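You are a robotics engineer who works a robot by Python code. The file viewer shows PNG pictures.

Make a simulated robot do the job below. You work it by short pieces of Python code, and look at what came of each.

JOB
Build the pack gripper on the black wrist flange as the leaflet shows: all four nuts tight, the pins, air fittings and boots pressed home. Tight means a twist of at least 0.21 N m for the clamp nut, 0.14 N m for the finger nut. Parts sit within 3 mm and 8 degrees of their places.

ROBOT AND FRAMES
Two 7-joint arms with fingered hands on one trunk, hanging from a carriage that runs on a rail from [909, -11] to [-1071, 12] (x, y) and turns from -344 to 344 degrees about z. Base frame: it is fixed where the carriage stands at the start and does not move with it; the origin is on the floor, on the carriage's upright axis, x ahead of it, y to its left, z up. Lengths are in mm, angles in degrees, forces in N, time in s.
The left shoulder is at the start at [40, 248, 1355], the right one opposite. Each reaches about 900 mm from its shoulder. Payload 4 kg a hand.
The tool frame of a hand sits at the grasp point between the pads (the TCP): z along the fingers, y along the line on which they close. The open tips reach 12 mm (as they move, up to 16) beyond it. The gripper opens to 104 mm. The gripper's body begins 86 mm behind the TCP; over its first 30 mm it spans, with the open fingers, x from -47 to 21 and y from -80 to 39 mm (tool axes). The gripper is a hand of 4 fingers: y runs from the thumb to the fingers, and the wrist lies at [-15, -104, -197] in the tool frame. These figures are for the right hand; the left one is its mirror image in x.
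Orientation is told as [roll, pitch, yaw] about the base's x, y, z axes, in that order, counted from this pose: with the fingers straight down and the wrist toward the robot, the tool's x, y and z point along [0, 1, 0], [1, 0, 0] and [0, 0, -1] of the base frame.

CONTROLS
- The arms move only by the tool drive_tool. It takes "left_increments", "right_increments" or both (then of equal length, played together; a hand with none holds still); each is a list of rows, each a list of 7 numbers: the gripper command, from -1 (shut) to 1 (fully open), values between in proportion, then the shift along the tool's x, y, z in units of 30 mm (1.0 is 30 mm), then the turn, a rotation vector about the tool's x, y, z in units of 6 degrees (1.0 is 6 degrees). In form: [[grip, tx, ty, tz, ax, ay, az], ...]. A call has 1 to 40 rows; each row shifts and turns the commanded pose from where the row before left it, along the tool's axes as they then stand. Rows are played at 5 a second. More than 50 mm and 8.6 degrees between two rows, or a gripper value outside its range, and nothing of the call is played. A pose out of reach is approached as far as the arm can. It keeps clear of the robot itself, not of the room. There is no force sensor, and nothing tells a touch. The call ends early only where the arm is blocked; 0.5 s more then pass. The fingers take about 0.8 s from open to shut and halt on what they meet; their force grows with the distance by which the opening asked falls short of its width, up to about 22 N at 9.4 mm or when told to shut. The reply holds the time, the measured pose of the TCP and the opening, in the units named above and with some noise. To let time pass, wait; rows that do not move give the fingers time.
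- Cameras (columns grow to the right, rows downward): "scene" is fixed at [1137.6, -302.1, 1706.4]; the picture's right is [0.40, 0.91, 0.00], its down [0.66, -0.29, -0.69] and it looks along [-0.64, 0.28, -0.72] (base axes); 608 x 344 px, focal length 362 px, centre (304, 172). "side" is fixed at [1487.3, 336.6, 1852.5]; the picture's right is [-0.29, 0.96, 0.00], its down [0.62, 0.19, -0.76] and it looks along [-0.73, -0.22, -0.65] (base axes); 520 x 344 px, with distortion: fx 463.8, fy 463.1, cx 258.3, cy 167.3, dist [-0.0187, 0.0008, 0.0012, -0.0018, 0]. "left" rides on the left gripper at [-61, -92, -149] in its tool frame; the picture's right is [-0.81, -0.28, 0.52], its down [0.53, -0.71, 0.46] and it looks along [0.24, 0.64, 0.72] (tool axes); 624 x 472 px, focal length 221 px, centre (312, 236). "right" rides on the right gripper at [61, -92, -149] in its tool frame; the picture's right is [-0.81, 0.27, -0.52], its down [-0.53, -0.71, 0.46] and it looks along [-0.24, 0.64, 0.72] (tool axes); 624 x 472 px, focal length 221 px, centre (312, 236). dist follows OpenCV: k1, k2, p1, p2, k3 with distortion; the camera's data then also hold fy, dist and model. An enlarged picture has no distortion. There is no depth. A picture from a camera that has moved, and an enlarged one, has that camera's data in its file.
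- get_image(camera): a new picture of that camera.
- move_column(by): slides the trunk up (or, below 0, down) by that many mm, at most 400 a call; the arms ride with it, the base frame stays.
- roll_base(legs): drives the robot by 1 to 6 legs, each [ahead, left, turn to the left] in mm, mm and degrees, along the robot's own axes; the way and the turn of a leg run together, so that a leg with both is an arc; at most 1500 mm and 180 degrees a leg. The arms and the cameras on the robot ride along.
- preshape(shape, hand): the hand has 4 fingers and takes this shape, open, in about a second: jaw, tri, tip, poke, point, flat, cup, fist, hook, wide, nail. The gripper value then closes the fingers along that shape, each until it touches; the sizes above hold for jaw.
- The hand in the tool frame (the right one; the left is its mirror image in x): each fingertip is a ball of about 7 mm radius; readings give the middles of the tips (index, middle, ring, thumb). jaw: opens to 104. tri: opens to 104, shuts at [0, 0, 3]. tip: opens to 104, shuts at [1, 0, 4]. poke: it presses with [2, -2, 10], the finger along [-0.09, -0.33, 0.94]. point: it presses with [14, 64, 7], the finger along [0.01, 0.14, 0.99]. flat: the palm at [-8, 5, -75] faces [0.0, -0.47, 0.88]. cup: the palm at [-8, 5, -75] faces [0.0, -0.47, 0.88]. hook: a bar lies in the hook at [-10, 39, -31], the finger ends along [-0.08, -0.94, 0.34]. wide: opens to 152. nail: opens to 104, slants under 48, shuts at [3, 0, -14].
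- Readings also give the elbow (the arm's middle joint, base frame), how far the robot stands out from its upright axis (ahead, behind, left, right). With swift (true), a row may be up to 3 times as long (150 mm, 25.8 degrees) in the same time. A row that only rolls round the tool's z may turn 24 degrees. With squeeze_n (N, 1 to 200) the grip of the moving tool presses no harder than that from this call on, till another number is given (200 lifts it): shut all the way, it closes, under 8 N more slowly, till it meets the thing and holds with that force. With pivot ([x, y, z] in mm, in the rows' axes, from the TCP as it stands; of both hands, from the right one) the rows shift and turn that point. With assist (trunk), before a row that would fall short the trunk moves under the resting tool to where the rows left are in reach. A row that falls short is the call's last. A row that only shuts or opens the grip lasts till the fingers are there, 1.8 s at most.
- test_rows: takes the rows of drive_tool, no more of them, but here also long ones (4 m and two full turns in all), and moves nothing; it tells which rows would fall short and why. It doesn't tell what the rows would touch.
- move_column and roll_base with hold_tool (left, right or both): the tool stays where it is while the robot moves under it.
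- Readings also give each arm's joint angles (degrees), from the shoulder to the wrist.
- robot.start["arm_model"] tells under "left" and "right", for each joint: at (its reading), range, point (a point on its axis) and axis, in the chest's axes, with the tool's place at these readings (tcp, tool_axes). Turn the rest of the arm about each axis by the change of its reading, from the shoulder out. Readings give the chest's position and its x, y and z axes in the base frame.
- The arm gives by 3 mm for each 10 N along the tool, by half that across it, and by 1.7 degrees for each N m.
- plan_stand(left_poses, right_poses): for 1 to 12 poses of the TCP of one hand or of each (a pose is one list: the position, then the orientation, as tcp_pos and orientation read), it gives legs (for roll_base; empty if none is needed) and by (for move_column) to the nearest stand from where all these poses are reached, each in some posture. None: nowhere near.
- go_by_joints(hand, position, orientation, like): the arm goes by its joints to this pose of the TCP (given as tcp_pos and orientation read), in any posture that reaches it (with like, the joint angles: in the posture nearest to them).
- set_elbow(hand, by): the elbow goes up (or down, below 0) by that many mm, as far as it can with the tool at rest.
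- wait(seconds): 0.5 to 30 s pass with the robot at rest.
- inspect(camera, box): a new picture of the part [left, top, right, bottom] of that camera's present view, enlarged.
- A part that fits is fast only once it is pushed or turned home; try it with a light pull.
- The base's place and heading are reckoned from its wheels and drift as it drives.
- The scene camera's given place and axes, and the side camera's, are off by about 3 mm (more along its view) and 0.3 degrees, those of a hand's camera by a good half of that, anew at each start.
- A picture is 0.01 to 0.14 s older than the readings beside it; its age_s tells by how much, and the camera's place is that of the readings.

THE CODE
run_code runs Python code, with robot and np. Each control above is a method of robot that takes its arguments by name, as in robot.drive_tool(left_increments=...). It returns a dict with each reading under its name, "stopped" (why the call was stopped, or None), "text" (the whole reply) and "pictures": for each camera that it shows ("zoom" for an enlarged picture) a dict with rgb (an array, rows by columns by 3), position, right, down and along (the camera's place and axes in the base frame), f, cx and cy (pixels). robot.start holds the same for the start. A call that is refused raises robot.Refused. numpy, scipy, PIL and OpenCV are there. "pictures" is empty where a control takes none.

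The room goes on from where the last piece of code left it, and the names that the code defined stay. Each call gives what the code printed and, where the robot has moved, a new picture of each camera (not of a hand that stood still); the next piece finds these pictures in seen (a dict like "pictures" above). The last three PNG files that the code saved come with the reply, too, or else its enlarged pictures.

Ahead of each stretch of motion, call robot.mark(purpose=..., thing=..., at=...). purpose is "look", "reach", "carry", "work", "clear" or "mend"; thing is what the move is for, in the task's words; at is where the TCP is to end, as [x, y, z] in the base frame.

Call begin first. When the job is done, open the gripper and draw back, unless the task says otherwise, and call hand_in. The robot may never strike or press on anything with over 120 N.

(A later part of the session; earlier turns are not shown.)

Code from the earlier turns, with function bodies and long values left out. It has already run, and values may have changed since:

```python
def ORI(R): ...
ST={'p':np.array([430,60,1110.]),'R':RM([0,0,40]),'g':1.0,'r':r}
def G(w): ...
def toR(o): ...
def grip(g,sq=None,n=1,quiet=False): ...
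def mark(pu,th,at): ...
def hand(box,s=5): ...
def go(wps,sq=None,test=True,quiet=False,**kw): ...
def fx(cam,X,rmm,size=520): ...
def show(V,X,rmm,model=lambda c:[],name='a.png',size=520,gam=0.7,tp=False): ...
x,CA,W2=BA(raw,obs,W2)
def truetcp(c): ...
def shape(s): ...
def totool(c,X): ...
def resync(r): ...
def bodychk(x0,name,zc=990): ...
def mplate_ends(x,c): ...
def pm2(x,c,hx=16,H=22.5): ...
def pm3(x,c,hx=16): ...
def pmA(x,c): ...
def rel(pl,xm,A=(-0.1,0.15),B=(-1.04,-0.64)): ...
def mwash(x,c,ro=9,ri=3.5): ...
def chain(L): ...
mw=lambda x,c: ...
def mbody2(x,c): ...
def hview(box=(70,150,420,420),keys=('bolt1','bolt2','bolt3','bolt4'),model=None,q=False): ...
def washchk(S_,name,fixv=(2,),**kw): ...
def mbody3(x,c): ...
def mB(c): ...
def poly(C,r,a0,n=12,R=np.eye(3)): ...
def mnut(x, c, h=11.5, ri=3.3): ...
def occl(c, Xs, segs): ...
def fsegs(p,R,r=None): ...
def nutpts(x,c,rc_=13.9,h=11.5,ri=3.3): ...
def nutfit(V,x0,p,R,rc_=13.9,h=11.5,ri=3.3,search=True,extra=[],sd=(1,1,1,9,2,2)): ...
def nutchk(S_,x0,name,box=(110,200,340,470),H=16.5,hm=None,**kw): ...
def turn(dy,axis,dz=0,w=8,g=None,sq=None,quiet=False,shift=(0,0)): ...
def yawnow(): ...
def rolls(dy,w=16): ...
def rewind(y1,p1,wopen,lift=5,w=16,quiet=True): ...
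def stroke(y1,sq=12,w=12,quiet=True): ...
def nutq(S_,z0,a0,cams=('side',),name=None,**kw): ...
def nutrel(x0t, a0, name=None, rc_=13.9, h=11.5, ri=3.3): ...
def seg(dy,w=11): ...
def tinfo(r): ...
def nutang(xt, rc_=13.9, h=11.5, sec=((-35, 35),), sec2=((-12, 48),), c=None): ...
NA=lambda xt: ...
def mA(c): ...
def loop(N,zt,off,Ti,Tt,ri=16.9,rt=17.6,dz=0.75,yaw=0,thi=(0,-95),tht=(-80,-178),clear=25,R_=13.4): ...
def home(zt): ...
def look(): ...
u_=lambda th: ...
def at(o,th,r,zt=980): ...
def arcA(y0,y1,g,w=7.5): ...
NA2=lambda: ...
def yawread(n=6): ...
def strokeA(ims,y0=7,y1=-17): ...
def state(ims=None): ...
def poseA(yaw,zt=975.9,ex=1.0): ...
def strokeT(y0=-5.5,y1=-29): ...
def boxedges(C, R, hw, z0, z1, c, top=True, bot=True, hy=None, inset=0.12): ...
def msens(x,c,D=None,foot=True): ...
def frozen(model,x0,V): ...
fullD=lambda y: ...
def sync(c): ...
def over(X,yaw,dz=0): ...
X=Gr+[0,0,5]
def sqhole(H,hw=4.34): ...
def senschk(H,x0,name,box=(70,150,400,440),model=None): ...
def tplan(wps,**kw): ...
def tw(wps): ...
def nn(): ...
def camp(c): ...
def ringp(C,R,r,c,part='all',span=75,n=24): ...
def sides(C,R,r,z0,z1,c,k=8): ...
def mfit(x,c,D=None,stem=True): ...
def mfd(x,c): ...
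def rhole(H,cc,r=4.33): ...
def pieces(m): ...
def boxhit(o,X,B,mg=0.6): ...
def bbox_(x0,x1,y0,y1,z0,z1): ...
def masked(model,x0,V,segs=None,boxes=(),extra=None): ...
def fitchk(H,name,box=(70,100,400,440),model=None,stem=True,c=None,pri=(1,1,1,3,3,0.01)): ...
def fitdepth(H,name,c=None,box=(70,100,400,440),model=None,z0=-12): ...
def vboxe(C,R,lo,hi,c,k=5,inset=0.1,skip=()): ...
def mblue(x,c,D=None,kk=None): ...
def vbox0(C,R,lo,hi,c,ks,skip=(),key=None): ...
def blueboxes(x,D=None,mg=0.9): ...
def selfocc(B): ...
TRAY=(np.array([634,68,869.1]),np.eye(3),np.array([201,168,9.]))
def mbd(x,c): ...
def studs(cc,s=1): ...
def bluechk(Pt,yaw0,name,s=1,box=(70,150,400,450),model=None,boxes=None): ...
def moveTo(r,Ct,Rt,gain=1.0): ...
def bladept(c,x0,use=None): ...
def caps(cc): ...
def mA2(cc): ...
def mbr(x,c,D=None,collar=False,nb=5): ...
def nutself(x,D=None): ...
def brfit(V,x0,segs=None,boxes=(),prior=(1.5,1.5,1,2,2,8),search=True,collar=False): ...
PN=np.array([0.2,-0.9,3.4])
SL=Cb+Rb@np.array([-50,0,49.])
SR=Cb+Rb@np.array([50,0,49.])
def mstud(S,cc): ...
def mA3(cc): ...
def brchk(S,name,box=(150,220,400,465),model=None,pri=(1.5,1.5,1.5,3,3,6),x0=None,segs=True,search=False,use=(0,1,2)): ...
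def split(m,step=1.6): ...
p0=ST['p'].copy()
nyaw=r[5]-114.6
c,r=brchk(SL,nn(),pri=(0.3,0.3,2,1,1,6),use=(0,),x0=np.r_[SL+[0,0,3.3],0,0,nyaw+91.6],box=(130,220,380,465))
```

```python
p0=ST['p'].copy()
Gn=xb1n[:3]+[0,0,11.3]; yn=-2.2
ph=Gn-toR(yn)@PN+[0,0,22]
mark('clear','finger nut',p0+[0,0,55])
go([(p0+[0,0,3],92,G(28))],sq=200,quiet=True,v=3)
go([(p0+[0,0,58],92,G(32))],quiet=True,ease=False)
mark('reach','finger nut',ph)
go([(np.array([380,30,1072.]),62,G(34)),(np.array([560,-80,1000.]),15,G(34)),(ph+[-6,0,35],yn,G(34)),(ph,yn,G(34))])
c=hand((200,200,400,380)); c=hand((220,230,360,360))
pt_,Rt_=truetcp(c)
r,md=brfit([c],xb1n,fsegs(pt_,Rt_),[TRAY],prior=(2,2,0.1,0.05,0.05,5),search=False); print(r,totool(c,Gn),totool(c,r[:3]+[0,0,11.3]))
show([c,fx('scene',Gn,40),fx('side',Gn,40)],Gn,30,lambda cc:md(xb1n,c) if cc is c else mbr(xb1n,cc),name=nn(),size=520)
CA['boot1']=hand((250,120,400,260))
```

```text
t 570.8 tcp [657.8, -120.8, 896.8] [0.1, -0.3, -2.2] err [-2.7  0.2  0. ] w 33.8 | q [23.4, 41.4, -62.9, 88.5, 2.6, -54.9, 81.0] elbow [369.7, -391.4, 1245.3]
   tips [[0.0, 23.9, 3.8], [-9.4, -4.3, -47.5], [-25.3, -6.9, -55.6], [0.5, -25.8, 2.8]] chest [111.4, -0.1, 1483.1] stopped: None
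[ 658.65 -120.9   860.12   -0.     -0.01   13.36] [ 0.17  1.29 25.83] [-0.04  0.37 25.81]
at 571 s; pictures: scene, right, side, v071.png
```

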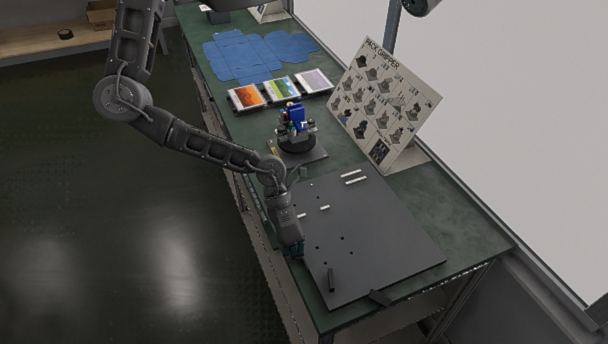

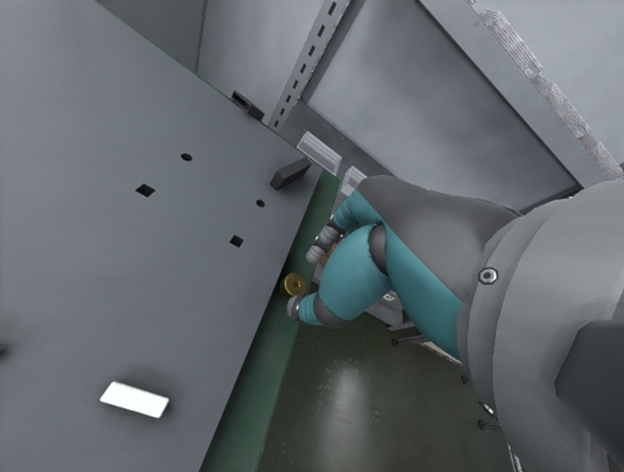

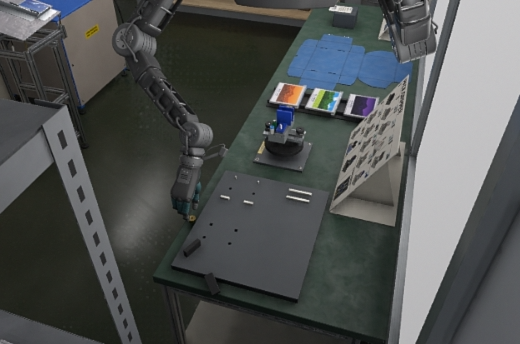

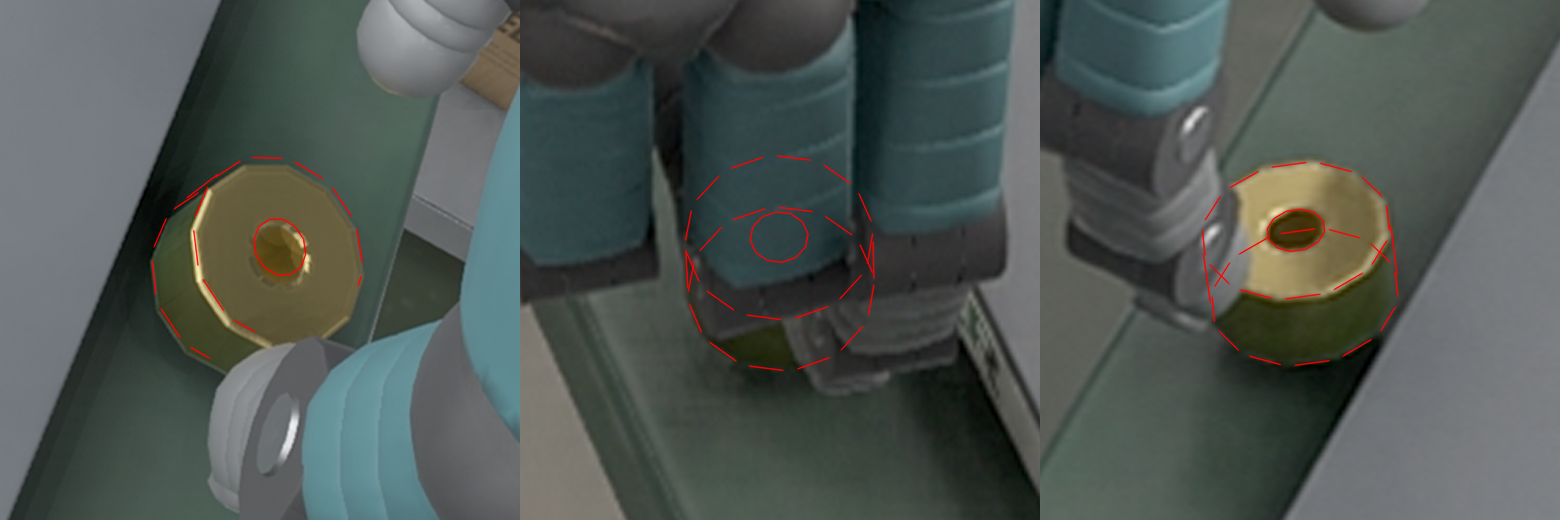

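```python
CA['boot2a']=hand((205,70,325,200),6)
d=np.array([0.0,0.5,25.8])-PN
p1=ST['p']+ST['R']@(d*[0.85,0.85,1])
go([(p1+[0,0,12],yn,G(33)),(p1+[0,0,0.2],yn,G(31))],sq=8)
c=hand((220,230,360,360)); c=hand((220,230,360,360))
pt_,Rt_=truetcp(c)
r,md=brfit([c],xb1n,fsegs(pt_,Rt_),prior=(2,2,0.1,0.05,0.05,5),search=False); print(r,totool(c,Gn),totool(c,r[:3]+[0,0,11.3]))
show([c],Gn,30,lambda cc:md(r,c),name=nn(),size=520)
```

```text
t 571.5 tcp [658.8, -120.3, 875.3] [0.1, -0.3, -2.2] err [-2.9  0.9  0.7] w 30.5 | q [23.6, 39.2, -64.5, 83.7, 0.9, -52.1, 82.7] elbow [369.9, -379.8, 1243.2]
   tips [[0.7, 21.9, 4.0], [-9.2, -3.1, -46.8], [-24.8, -6.8, -54.5], [0.3, -22.8, 2.3]] chest [111.1, -1.6, 1483.4] stopped: None
[ 658.54 -121.11  860.11   -0.     -0.     13.15] [-0.81  1.17  3.81] [-1.23  0.14  3.8 ]
at 571 s; pictures: scene, right, side, v072.png
```

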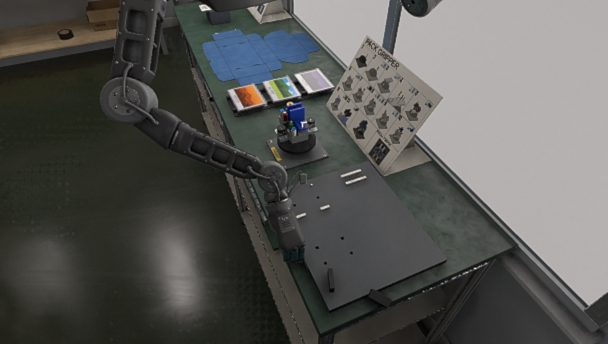

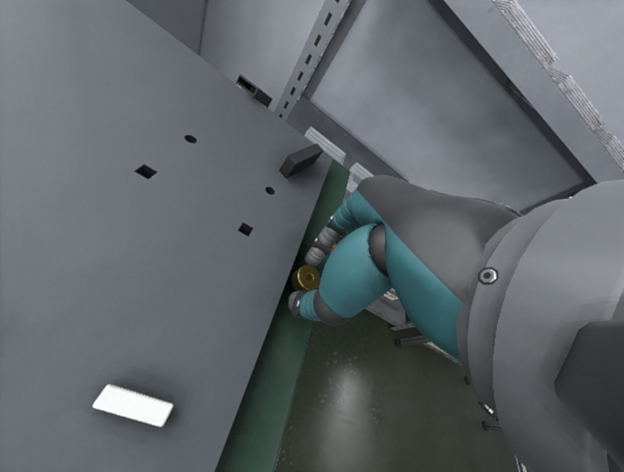

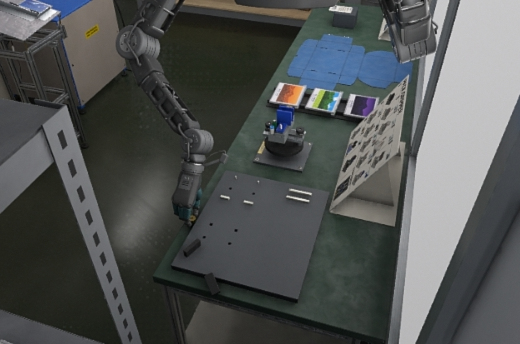

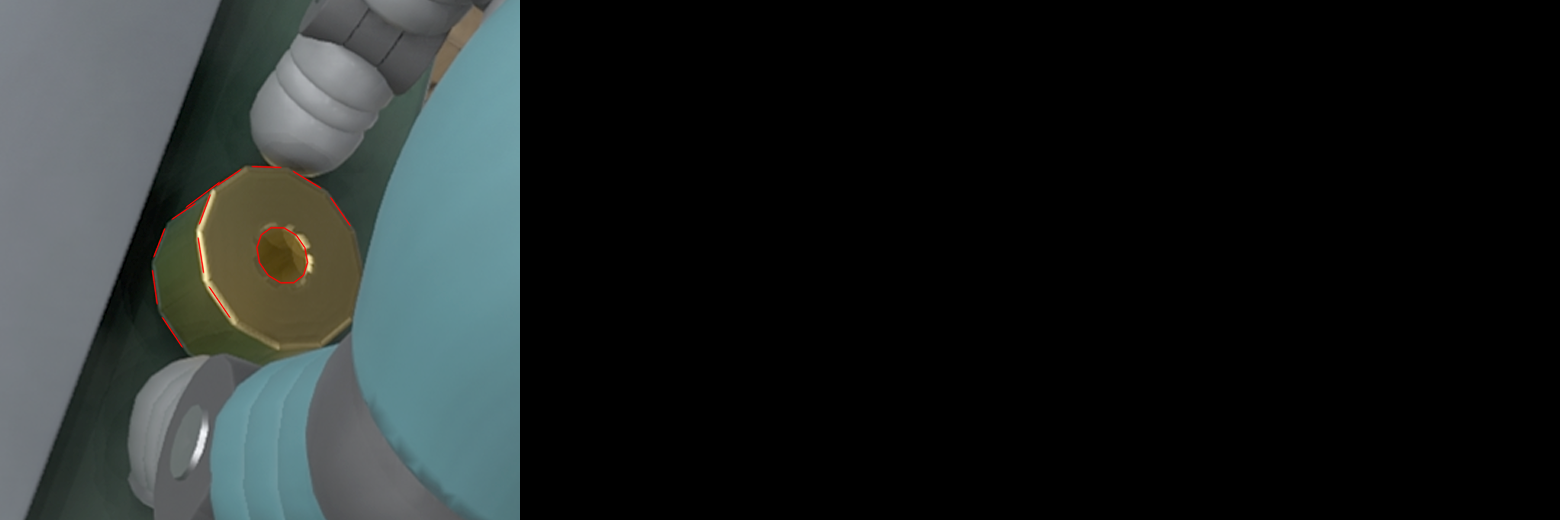

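```python
go([(ST['p']+ST['R']@np.array([-1.2,0.9,0.3]),yn,G(29))],quiet=True)
grip(-1,8,n=3)
c=hand((220,230,360,360))
pt_,Rt_=truetcp(c)
r,md=brfit([c],np.r_[r[:3],0,0,r[5]],fsegs(pt_,Rt_),prior=(2,2,0.2,2,2,5),search=False); print(r,totool(c,r[:3]))
fn=totool(c,r[:3]); nyaw=r[5]-ORI(Rt_)[2]
yr_=100
pt=SR+[0,0,16+5]-toR(yr_)@fn
p0=ST['p'].copy()
assert ST['r']['right_grip_width']>12
mark('carry','finger nut',pt)
go([(p0+[0,-1,35],yn,-1),(np.array([560,-60,980.]),30,-1),(np.array([400,30,1048.]),85,-1),(pt+[14,-2,10],yr_,-1),(pt,yr_,-1)],blend=25)
c,r=brchk(SR,nn(),box=(60,130,400,440))
```

```text
t 573.9 tcp [659.9, -121.8, 875.2] [0.1, -0.4, -2.2] err [-2.6  0.6  0.9] w 16.7 | q [23.6, 39.4, -64.4, 83.7, 0.9, -52.0, 82.7] elbow [371.4, -379.9, 1242.7]
   tips [[0.3, 14.0, 3.5], [-9.0, -3.3, -54.8], [-25.5, -5.7, -63.2], [0.3, -16.4, 3.2]] chest [111.0, -1.5, 1483.4] stopped: None
[ 659.44 -120.79  860.11   -0.27   -0.51   11.91] [ 0.08 -0.61 15.57]
t 577.8 tcp [321.5, 52.1, 1034.9] [-0.6, -0.2, 99.6] err [-2.3  1.8 -0.4] w 16.1 | q [41.9, 44.3, -95.6, 130.1, 33.3, -47.3, 7.1] elbow [420.8, -388.8, 1291.9]
   tips [[0.3, 14.0, 3.5], [-7.6, -3.0, -58.3], [-24.9, -5.1, -66.1], [0.3, -16.4, 3.2]] chest [111.1, -1.5, 1483.4] stopped: None
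hview [-0.41 -0.13 -0.34 -0.03 -0.01 -0.  ] ['bolt1', 'bolt3'] 0.4
nut [ 321.39   51.02 1019.86   -1.05   -1.47  112.3 ] off [-2.43  1.31 21.12] tool [-0.03 -1.02 15.39]
  fixed only [-2.78  0.98 21.34] [ -2.6    0.27 112.05]
at 578 s; pictures: scene, right, side, v073.png
```

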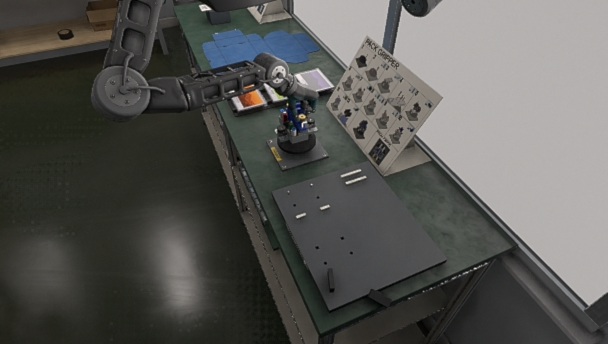

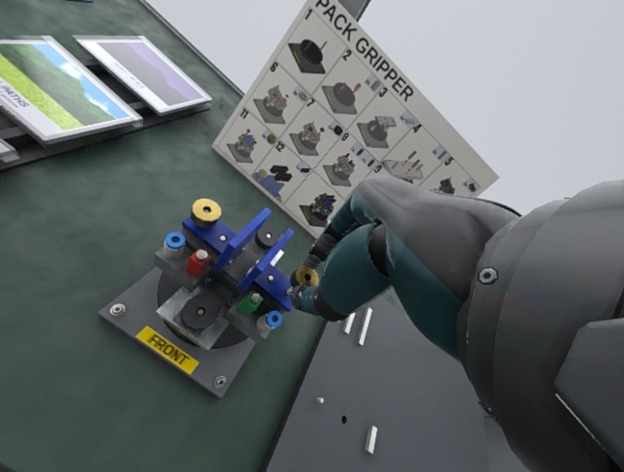

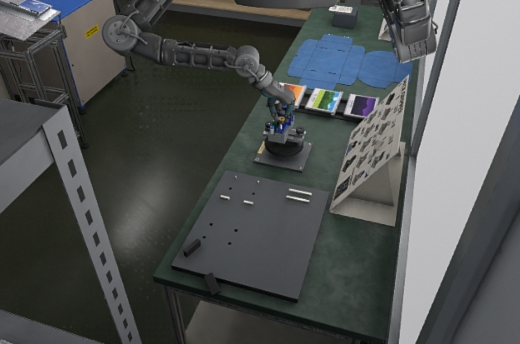

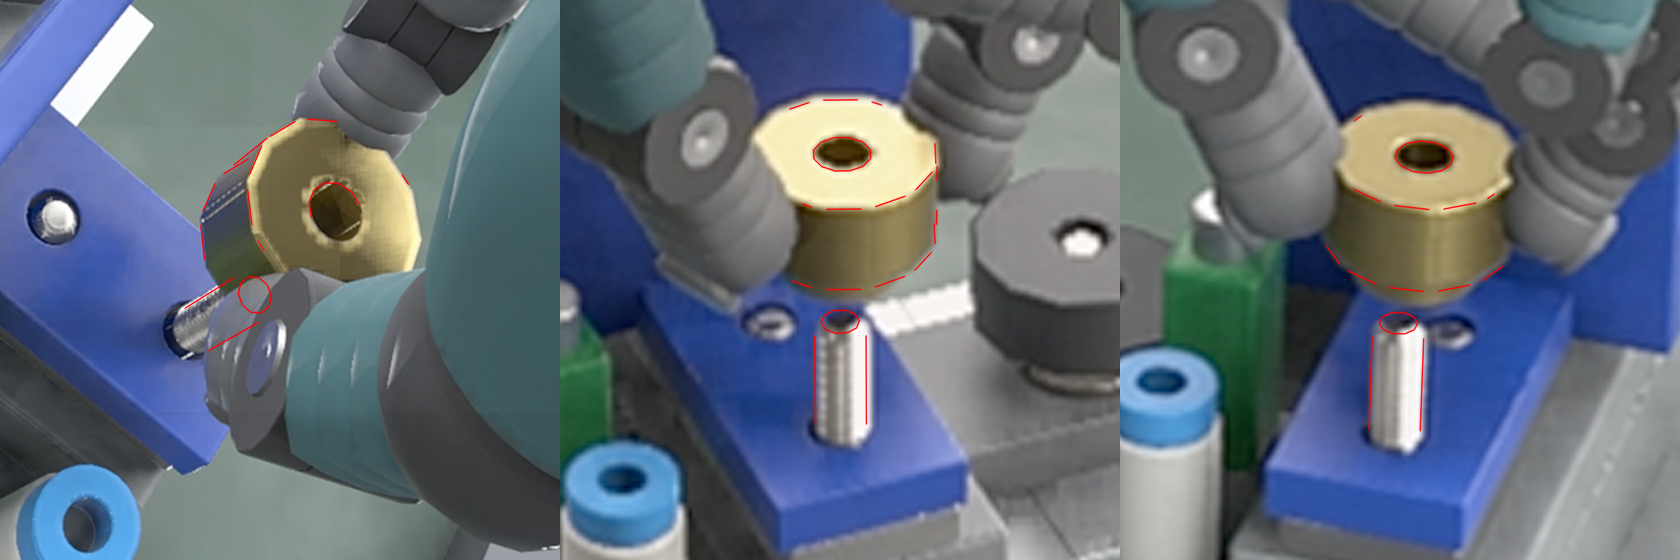

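```python
fn=totool(c,r[:3]); nyaw=r[5]-ORI(truetcp(c)[1])[2]
p1=ST['p']+[2.3,-0.8,-3.6]
go([(p1,None,-1)],v=5)
c,r=brchk(SR,nn(),box=(60,130,400,440))
```

```text
t 578.3 tcp [325.1, 51.0, 1031.1] [-0.5, -0.1, 100.0] err [-1.   1.5 -0.6] w 16.1 | q [42.2, 44.5, -96.0, 129.3, 34.2, -46.3, 5.9] elbow [423.9, -392.2, 1295.1]
   tips [[0.3, 14.0, 3.5], [-7.6, -3.0, -58.3], [-24.9, -5.1, -66.1], [0.3, -16.4, 3.2]] chest [111.0, -1.5, 1483.4] stopped: None
hview [-1.12 -0.77 -0.64  0.02 -0.05  0.08] ['bolt1', 'bolt3'] 0.37
nut [ 323.98   49.7  1015.56   -0.72   -1.31  112.85] off [ 0.16 -0.02 16.81] tool [-0.01 -0.96 15.4 ]
  fixed only [ 0.15 -0.45 17.28] [ -2.48   0.64 111.93]
at 578 s; pictures: scene, right, side, v074.png
```

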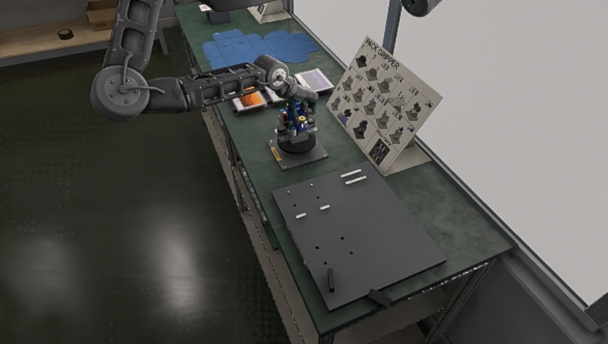

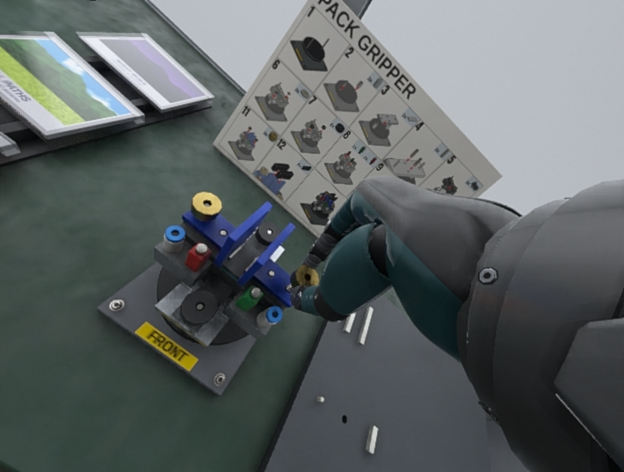

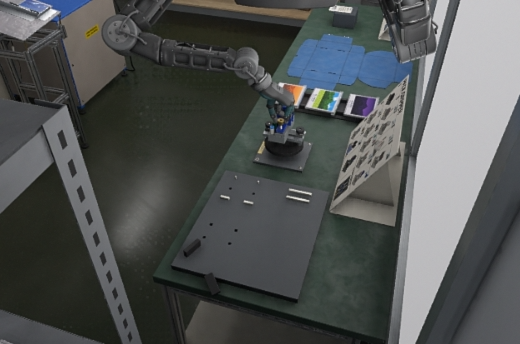

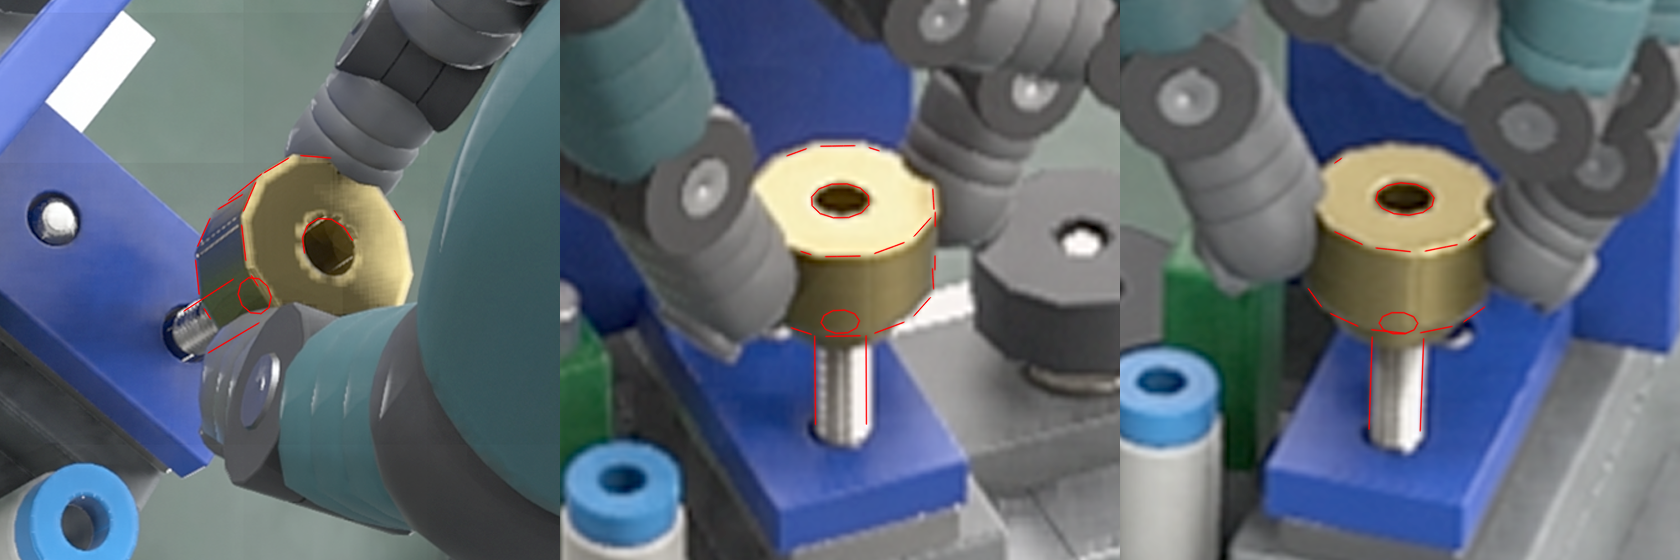

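```python
fn=totool(c,r[:3]); nyaw=r[5]-ORI(truetcp(c)[1])[2]
p0=ST['p'].copy()
go([(p0+[0,0.1,-9.5],None,-1)],v=2)
c,r=brchk(SR,nn(),box=(60,130,400,440))
```

```text
t 579.9 tcp [323.6, 52.2, 1022.3] [-0.5, -0.1, 100.0] err [-2.5  2.6  0.1] w 11.6 | q [41.4, 44.0, -96.3, 128.0, 33.3, -45.4, 5.7] elbow [422.9, -390.3, 1292.1]
   tips [[0.9, 10.7, 4.5], [-8.1, -1.8, -58.9], [-25.5, -4.3, -65.9], [-0.5, -13.2, 3.0]] chest [111.1, -1.5, 1483.4] stopped: None
hview [-0.5  -0.93 -0.44  0.01 -0.05  0.07] ['bolt1', 'bolt3'] 0.41
nut [ 323.4    49.89 1004.95   -1.6    -2.59  112.95] off [-0.43  0.17  6.21] tool [-0.39 -1.03 16.28]
  fixed only [-0.49 -0.14  6.56] [ -2.87  -0.99 109.76]
at 580 s; pictures: scene, right, side, v075.png
```

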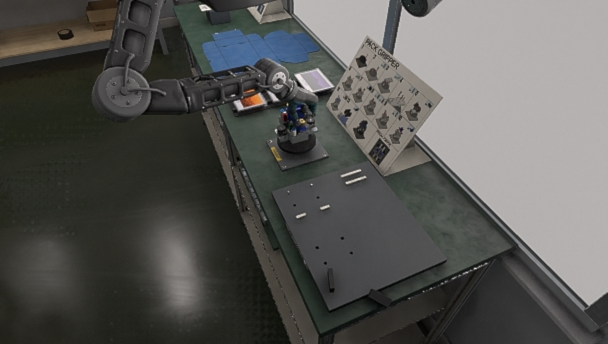

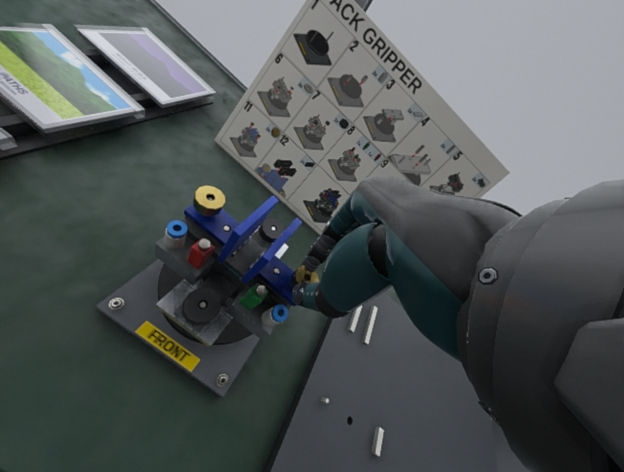

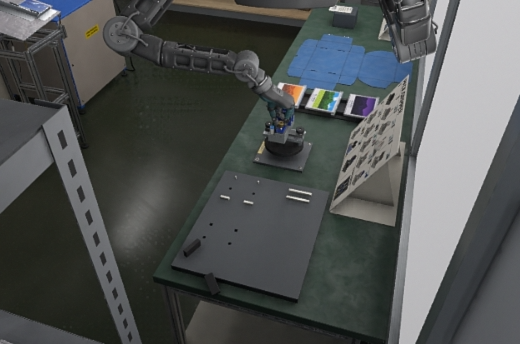

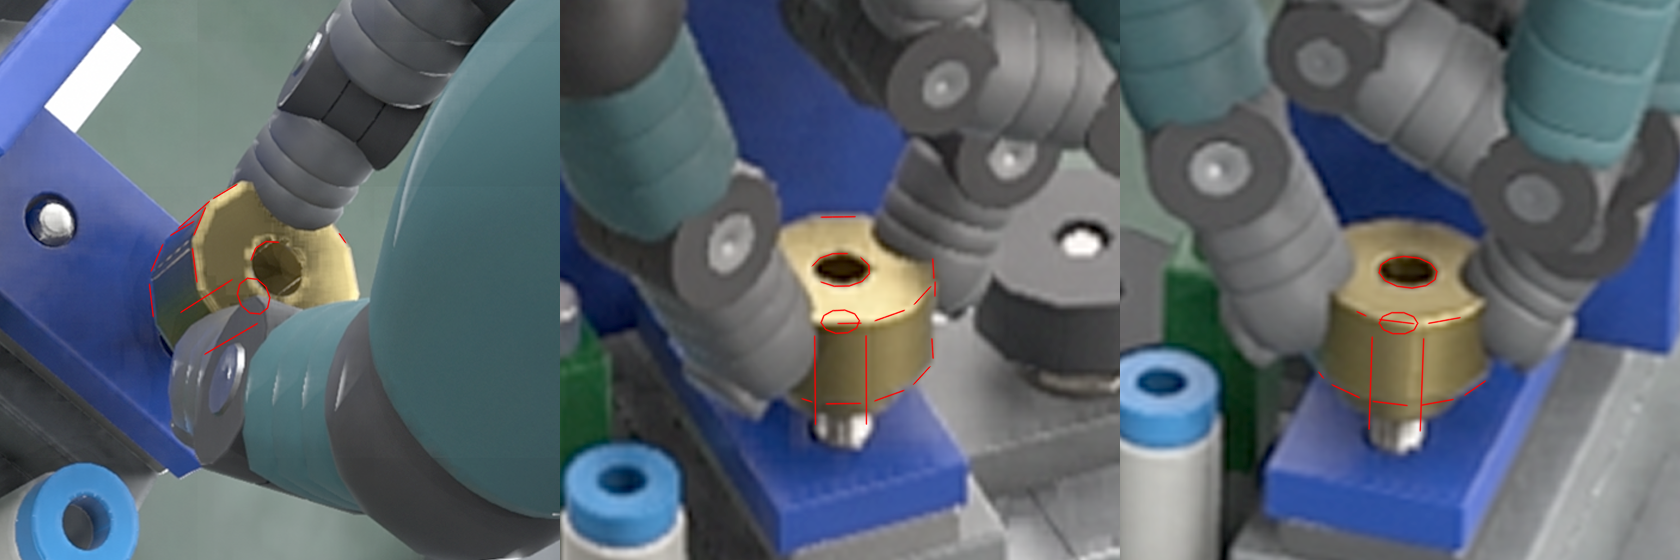

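```python
p0=ST['p'].copy()
nyaw=r[5]-100
mark('work','finger nut',p0+[0.8,-0.7,-3.8])
go([(p0+[0.8,-0.7,-3.3],97,-1),(p0+[0.8,-0.7,-3.9],60,-1)],v=2,w=7,blend=0.3)
c,r=brchk(SR,nn(),box=(60,130,400,460),x0=np.r_[SR+[0,0,3.6],0,0,nyaw+62],pri=(0.4,0.4,2,1,1,6),search=True)
```

```text
t 582.0 tcp [325.3, 50.3, 1019.3] [-0.3, -0.4, 59.7] err [-1.6  1.4  1. ] w 11.2 | q [17.7, 41.1, -84.6, 131.7, -5.0, -64.4, 46.3] elbow [334.2, -396.0, 1234.7]
   tips [[0.9, 10.7, 4.5], [-8.1, -1.8, -58.9], [-25.5, -4.3, -65.9], [-0.2, -13.4, 2.7]] chest [111.1, -1.5, 1483.6] stopped: None
hview [-0.19 -0.19 -0.69  0.07 -0.04 -0.04] ['bolt1', 'bolt3', 'bolt4'] 0.38
nut [ 323.89   49.72 1002.44   -0.43   -0.24   73.57] off [0.06 0.01 3.7 ] tool [ 0.24 -0.87 16.04]
  fixed only [ 0.13 -0.12  3.94] [-0.71  0.38 73.15]
at 582 s; pictures: scene, right, side, v076.png
```

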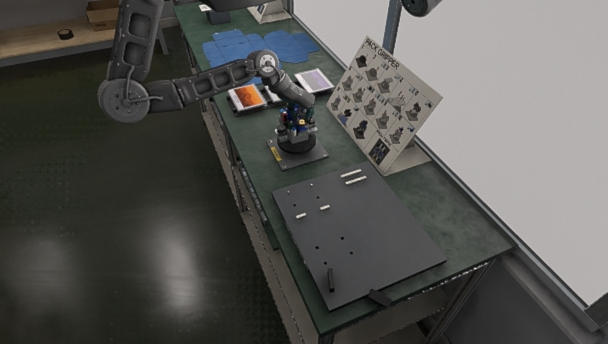

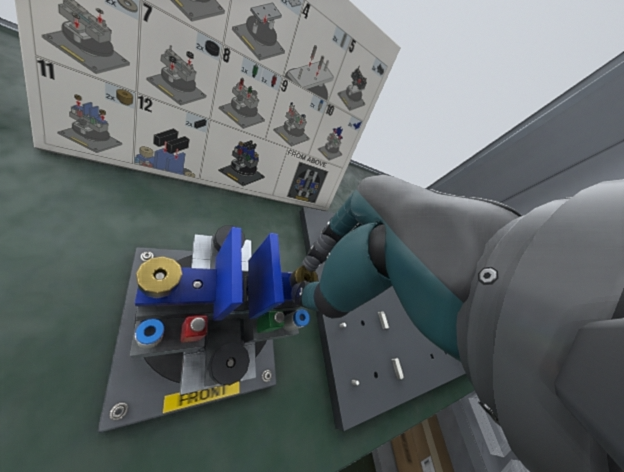

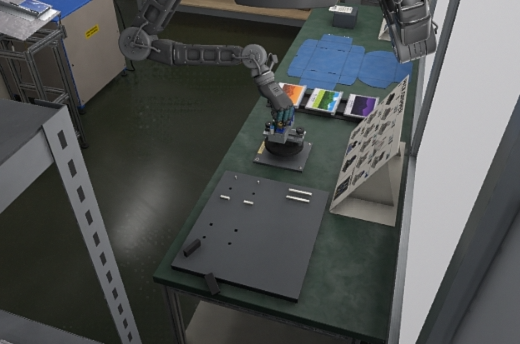

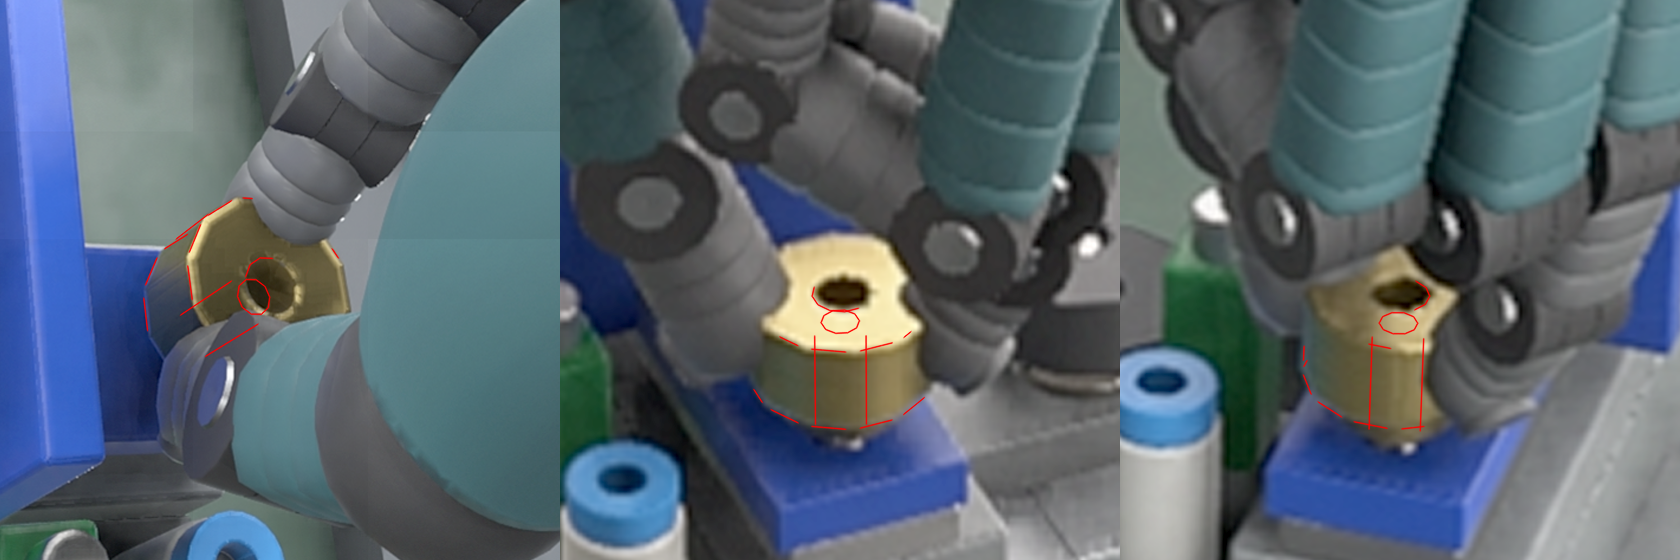

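```python
p0=ST['p'].copy()
ypt=55
tipT=np.array([14,63,0.])
hov=SR+[6,-14,0]; hov[2]=1064
ph=hov-toR(ypt)@tipT
print(ph,tw([(p0+[0,0,45],60,0),(ph,ypt,0)]))
mark('clear','finger nut',p0+[0,0,45])
go([(p0+[0,0,2],60,G(29))],sq=200,quiet=True,v=3)
go([(p0+[2,0,44],60,G(32)),(ph,ypt,G(32))],blend=8)
shape('point')
print(ST['g'])
c=hview((60,130,420,470),model=mA3)
X=hov+[-20,-25,20]
show([c,fx('scene',X,90),fx('side',X,90)],X,85,name=nn(),size=600,tp=True)
```

```text
[ 305.16  -23.92 1064.  ] right hand would fall short: row 2 (row 2: joint 4 at its end (1 is at the shoulder); short by 28.0 mm and 2.0 degrees; the last pose is in reach with the trunk moved by 50.0 mm; with assist the robot looks for a place from which the rows are in reach)
right hand would fall short: row 4, 5 (row 4: joint 4 at its end (1 is at the shoulder); short by 14.0 mm and 1.0 degrees; the last pose is in reach with the trunk moved by 50.0 mm; with assist the robot looks for a place from which the rows are in reach)
right fingertips at the last pose, as now bent (base frame): [[311.0, -9.0, 1059.0], [307.0, -29.0, 1121.0], [320.0, -40.0, 1128.0], [292.0, -37.0, 1060.0]]
Traceback (most recent call last):
  File "code267", line 9, in <module>
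    go([(p0+[2,0,44],60,G(32)),(ph,ypt,G(32))],blend=8)
    ~~^^^^^^^^^^^^^^^^^^^^^^^^^^^^^^^^^^^^^^^^^^^^^^^^^
  File "code20", line 6, in go
    if 'every row is in reach' not in t['text']: print(t['text']); raise RuntimeError('test')
                                                                   ^^^^^^^^^^^^^^^^^^^^^^^^^^
RuntimeError: test
at 583 s; pictures: scene, right, side
```

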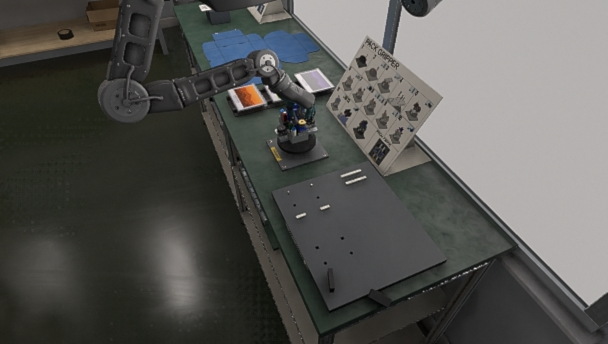

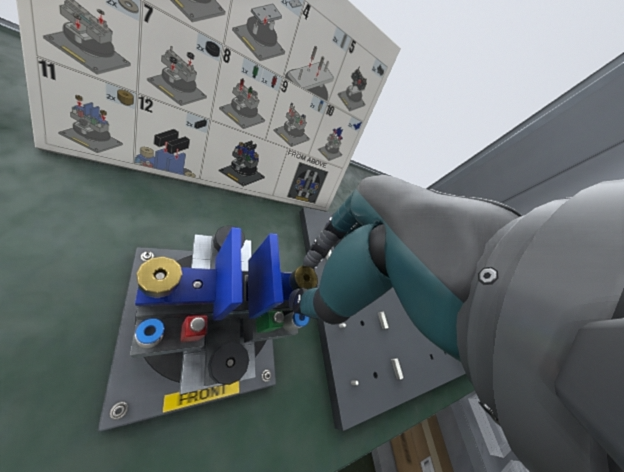

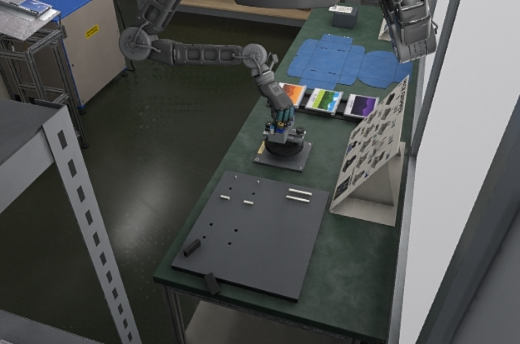

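```python
r=robot.move_column(by=48); resync(r)
mark('reach','finger nut',ph-[0,0,50])
go([(ph,ypt,G(32))])
shape('point')
print(ST['g'])
c=hview((60,130,420,470),model=mA3)
X=hov+[-20,-25,20]
show([c,fx('scene',X,90),fx('side',X,90)],X,85,name=nn(),size=600,tp=True)
```

```text
ridden cmd [ 327.     48.83 1068.01] [ 0.  0. 60.]
t 584.0 tcp [324.7, 51.3, 1067.4] [-0.2, -0.3, 59.8] err [-1.1  1.2 -0.3] w 29.8 | q [18.1, 41.2, -84.9, 131.9, -4.8, -64.6, 46.4] elbow [338.5, -395.9, 1279.8]
   tips [[0.2, 22.0, 3.8], [-7.9, -3.8, -47.2], [-25.4, -6.6, -56.6], [0.3, -23.2, 2.8]] chest [111.1, -1.6, 1531.3] stopped: None
   base [111.6, 0.7, 14.2] stands out [743.0, 94.0, 378.0, 506.0] left elbow [359.4, 384.1, 1409.3]
t 585.1 tcp [301.4, -22.4, 1064.2] [-0.1, -0.3, 54.9] err [-3.8  1.5  0.2] w 31.6 | q [9.7, 54.5, -85.3, 138.7, -16.3, -60.4, 54.5] elbow [308.4, -462.4, 1321.0]
   tips [[-0.4, 23.2, 3.7], [-7.9, -3.8, -47.2], [-25.4, -6.6, -56.6], [0.1, -24.0, 3.9]] chest [111.1, -1.7, 1531.3] stopped: None
t 586.7 tcp [301.7, -22.1, 1064.3] [-0.1, -0.3, 54.9] err [-3.5  1.8  0.3] w 0.0 | q [9.7, 54.4, -85.3, 138.8, -16.2, -60.5, 54.4] elbow [305.5, -462.8, 1324.5]
   tips [[15.0, 68.2, -3.5], [-9.5, -8.9, -52.4], [-24.8, -9.5, -60.1], [34.0, 40.3, -30.0]] chest [111.1, -1.6, 1531.3] stopped: None
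1.0
hview [ 0.31 -0.4  -0.79  0.03 -0.   -0.03] ['bolt1', 'bolt3', 'bolt4'] 0.36
at 587 s; pictures: scene, right, left, side, v077.png
```

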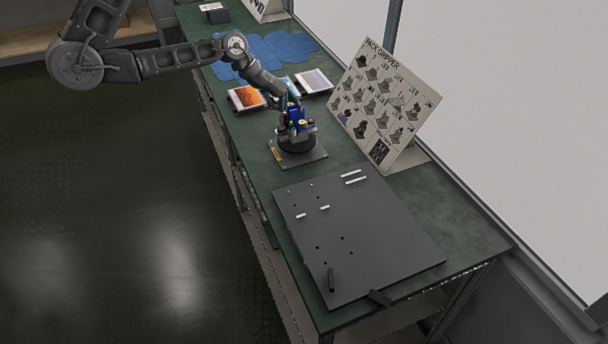

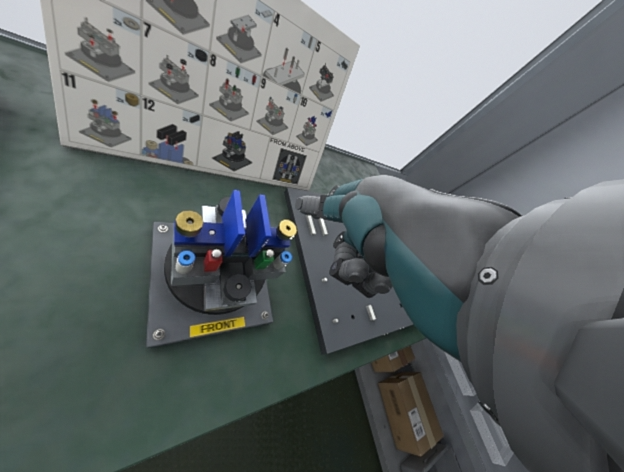

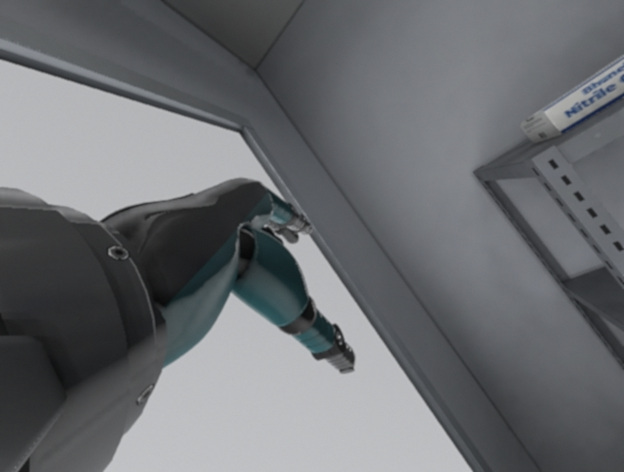

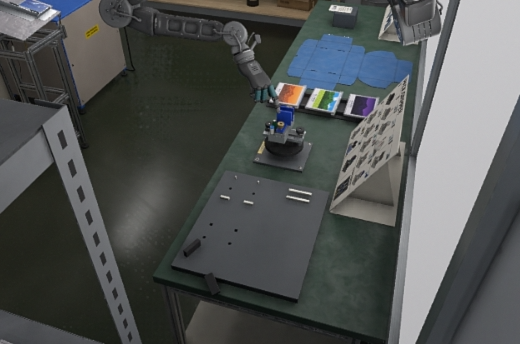

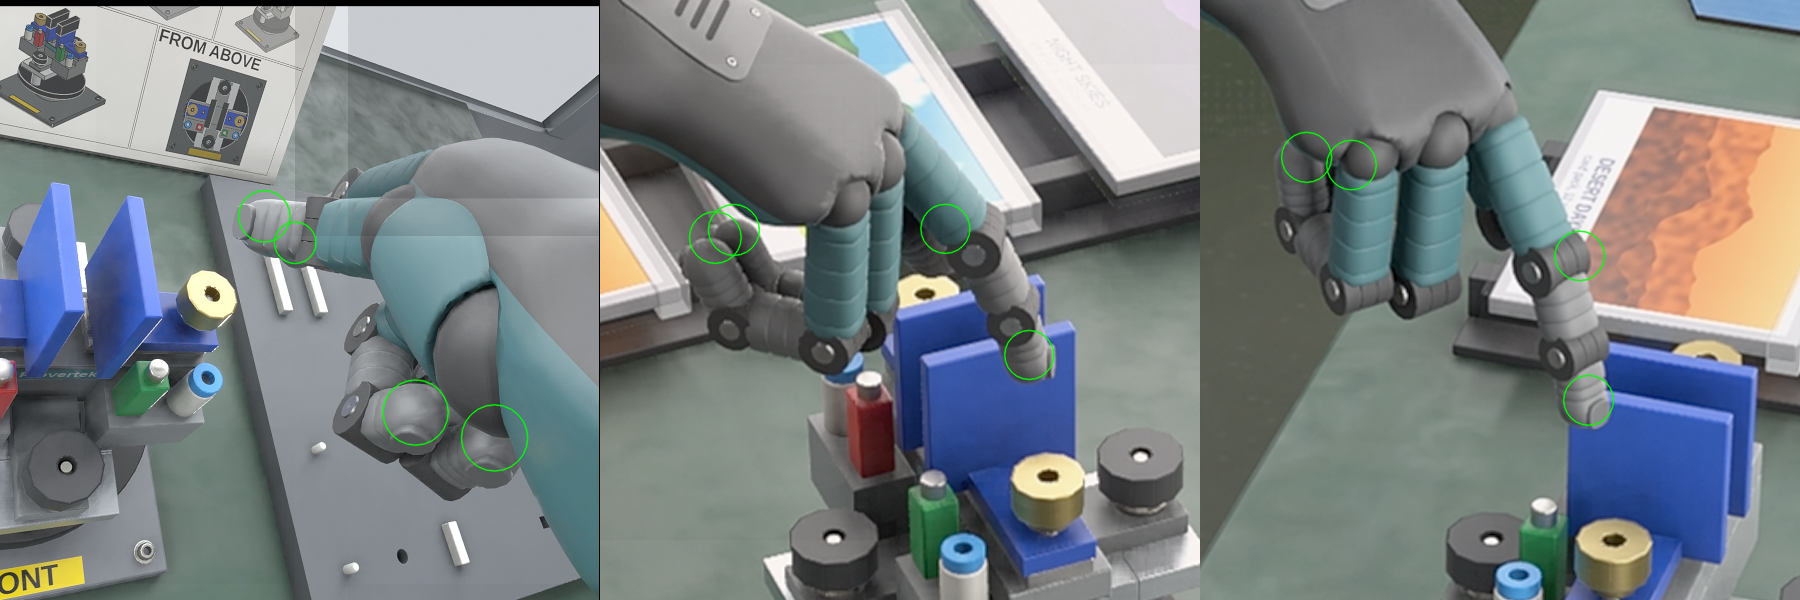

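```python
grip(-1,200,n=3)
c=hview((60,130,420,470),model=mA3)
show([c,fx('scene',X,90),fx('side',X,90)],X,85,name=nn(),size=600,tp=True)
print(truetcp(c))
```

```text
t 587.4 tcp [301.7, -22.1, 1064.3] [-0.1, -0.3, 54.9] err [-3.5  1.8  0.3] w 0.0 | q [9.7, 54.4, -85.3, 138.7, -16.2, -60.5, 54.4] elbow [305.5, -462.8, 1324.5]
   tips [[14.1, 63.0, -1.2], [-9.1, -6.5, -56.5], [-24.8, -9.6, -63.2], [17.3, 30.8, -27.3]] chest [111.1, -1.6, 1531.3] stopped: None
hview [ 0.33 -0.35 -0.83  0.03 -0.   -0.02] ['bolt1', 'bolt3', 'bolt4'] 0.41
(array([ 302.3 ,  -22.59, 1063.55]), array([[-0.82,  0.57,  0.01],
       [ 0.57,  0.82,  0.  ],
       [-0.  ,  0.01, -1.  ]]))
at 587 s; pictures: scene, side, v078.png
```

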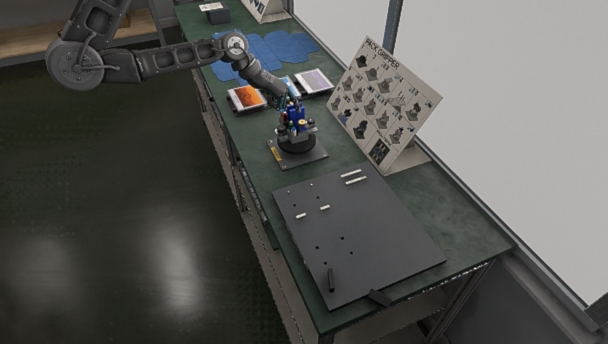

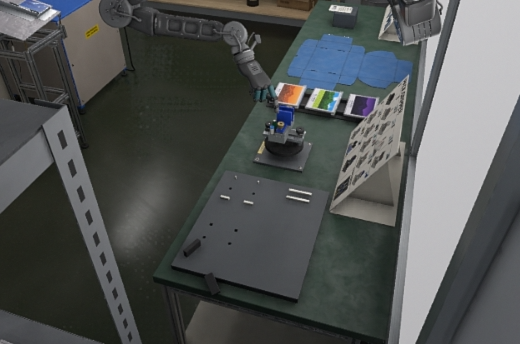

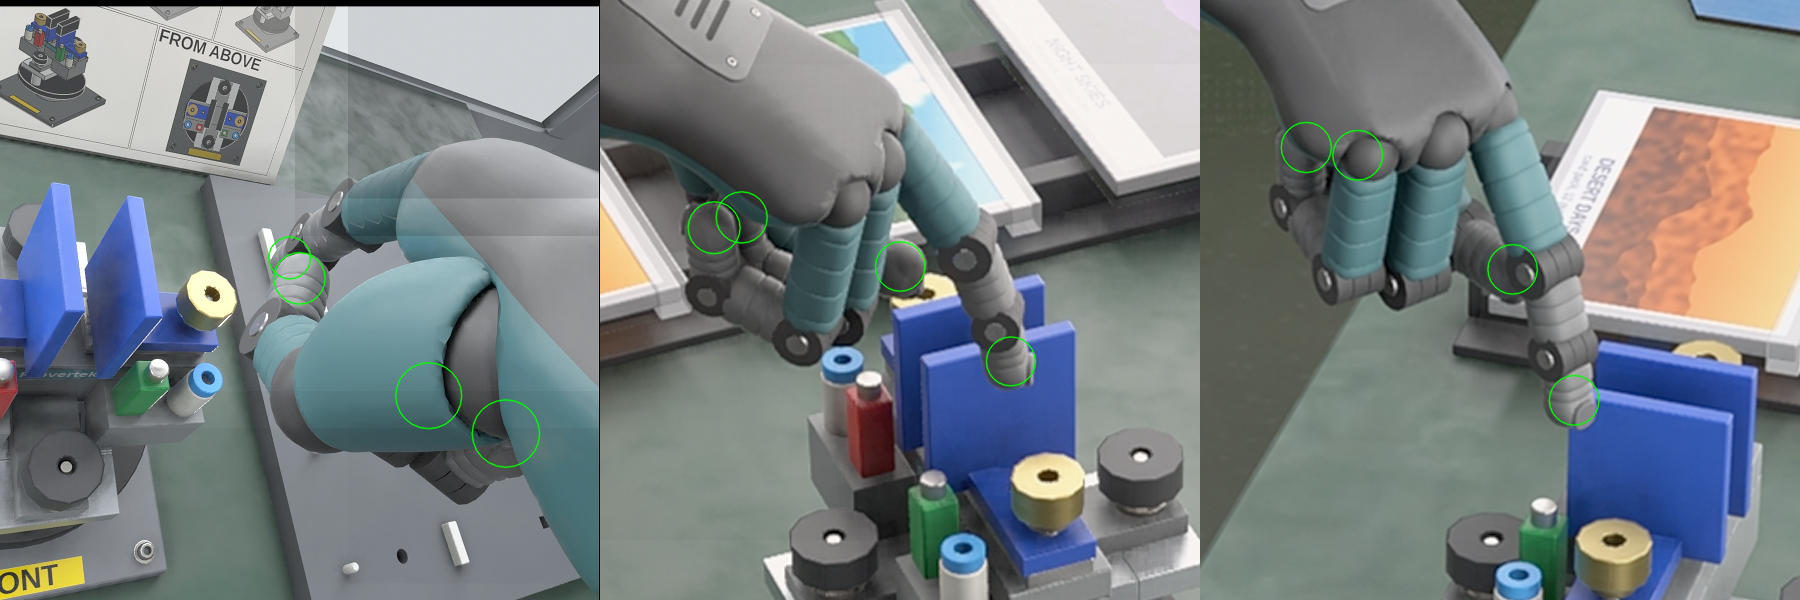

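```python
tipT=np.array([14.1,63.0,-1.2])
off=truetcp(c)[0]-ST['p']; print(off)
Ro=toR(90)
def tipcmd(X,R): return X-R@tipT-off
st=np.array([SR[0]+21,SR[1],1013.3])
pa=tipcmd(st,Ro)
mark('reach','finger nut',pa)
go([(tipcmd(st+[-2,-3,35],toR(82)),82,-1),(pa,90,-1)])
c=hview((40,130,420,470),model=mA3)
pt_,Rt_=truetcp(c); tip=pt_+Rt_@np.array(ST['r']['right_fingertips'][0]); print(tip-st, pt_-ST['p'])
X=SR+[5,0,20]
show([c,fx('scene',X,50),fx('side',X,50)],X,45,name=nn(),size=560,tp=True)
```

```text
[-2.86  1.33 -0.45]
t 589.1 tcp [359.6, -12.7, 1013.4] [-0.3, 0.3, 89.8] err [-2.2  1.9  0.9] w 0.0 | q [37.0, 53.8, -97.2, 123.0, 25.6, -33.6, 11.5] elbow [393.8, -436.8, 1355.4]
   tips [[14.1, 63.0, -1.2], [-9.1, -6.5, -56.5], [-24.8, -9.6, -63.2], [17.3, 30.8, -27.3]] chest [111.0, -0.8, 1530.3] stopped: None
hview [-0.67 -0.54 -0.5   0.04 -0.09 -0.01] ['bolt1', 'bolt2', 'bolt3'] 0.37
[0.18 0.67 0.73] [-2.9   1.95  0.57]
at 589 s; pictures: scene, right, side, v079.png
```

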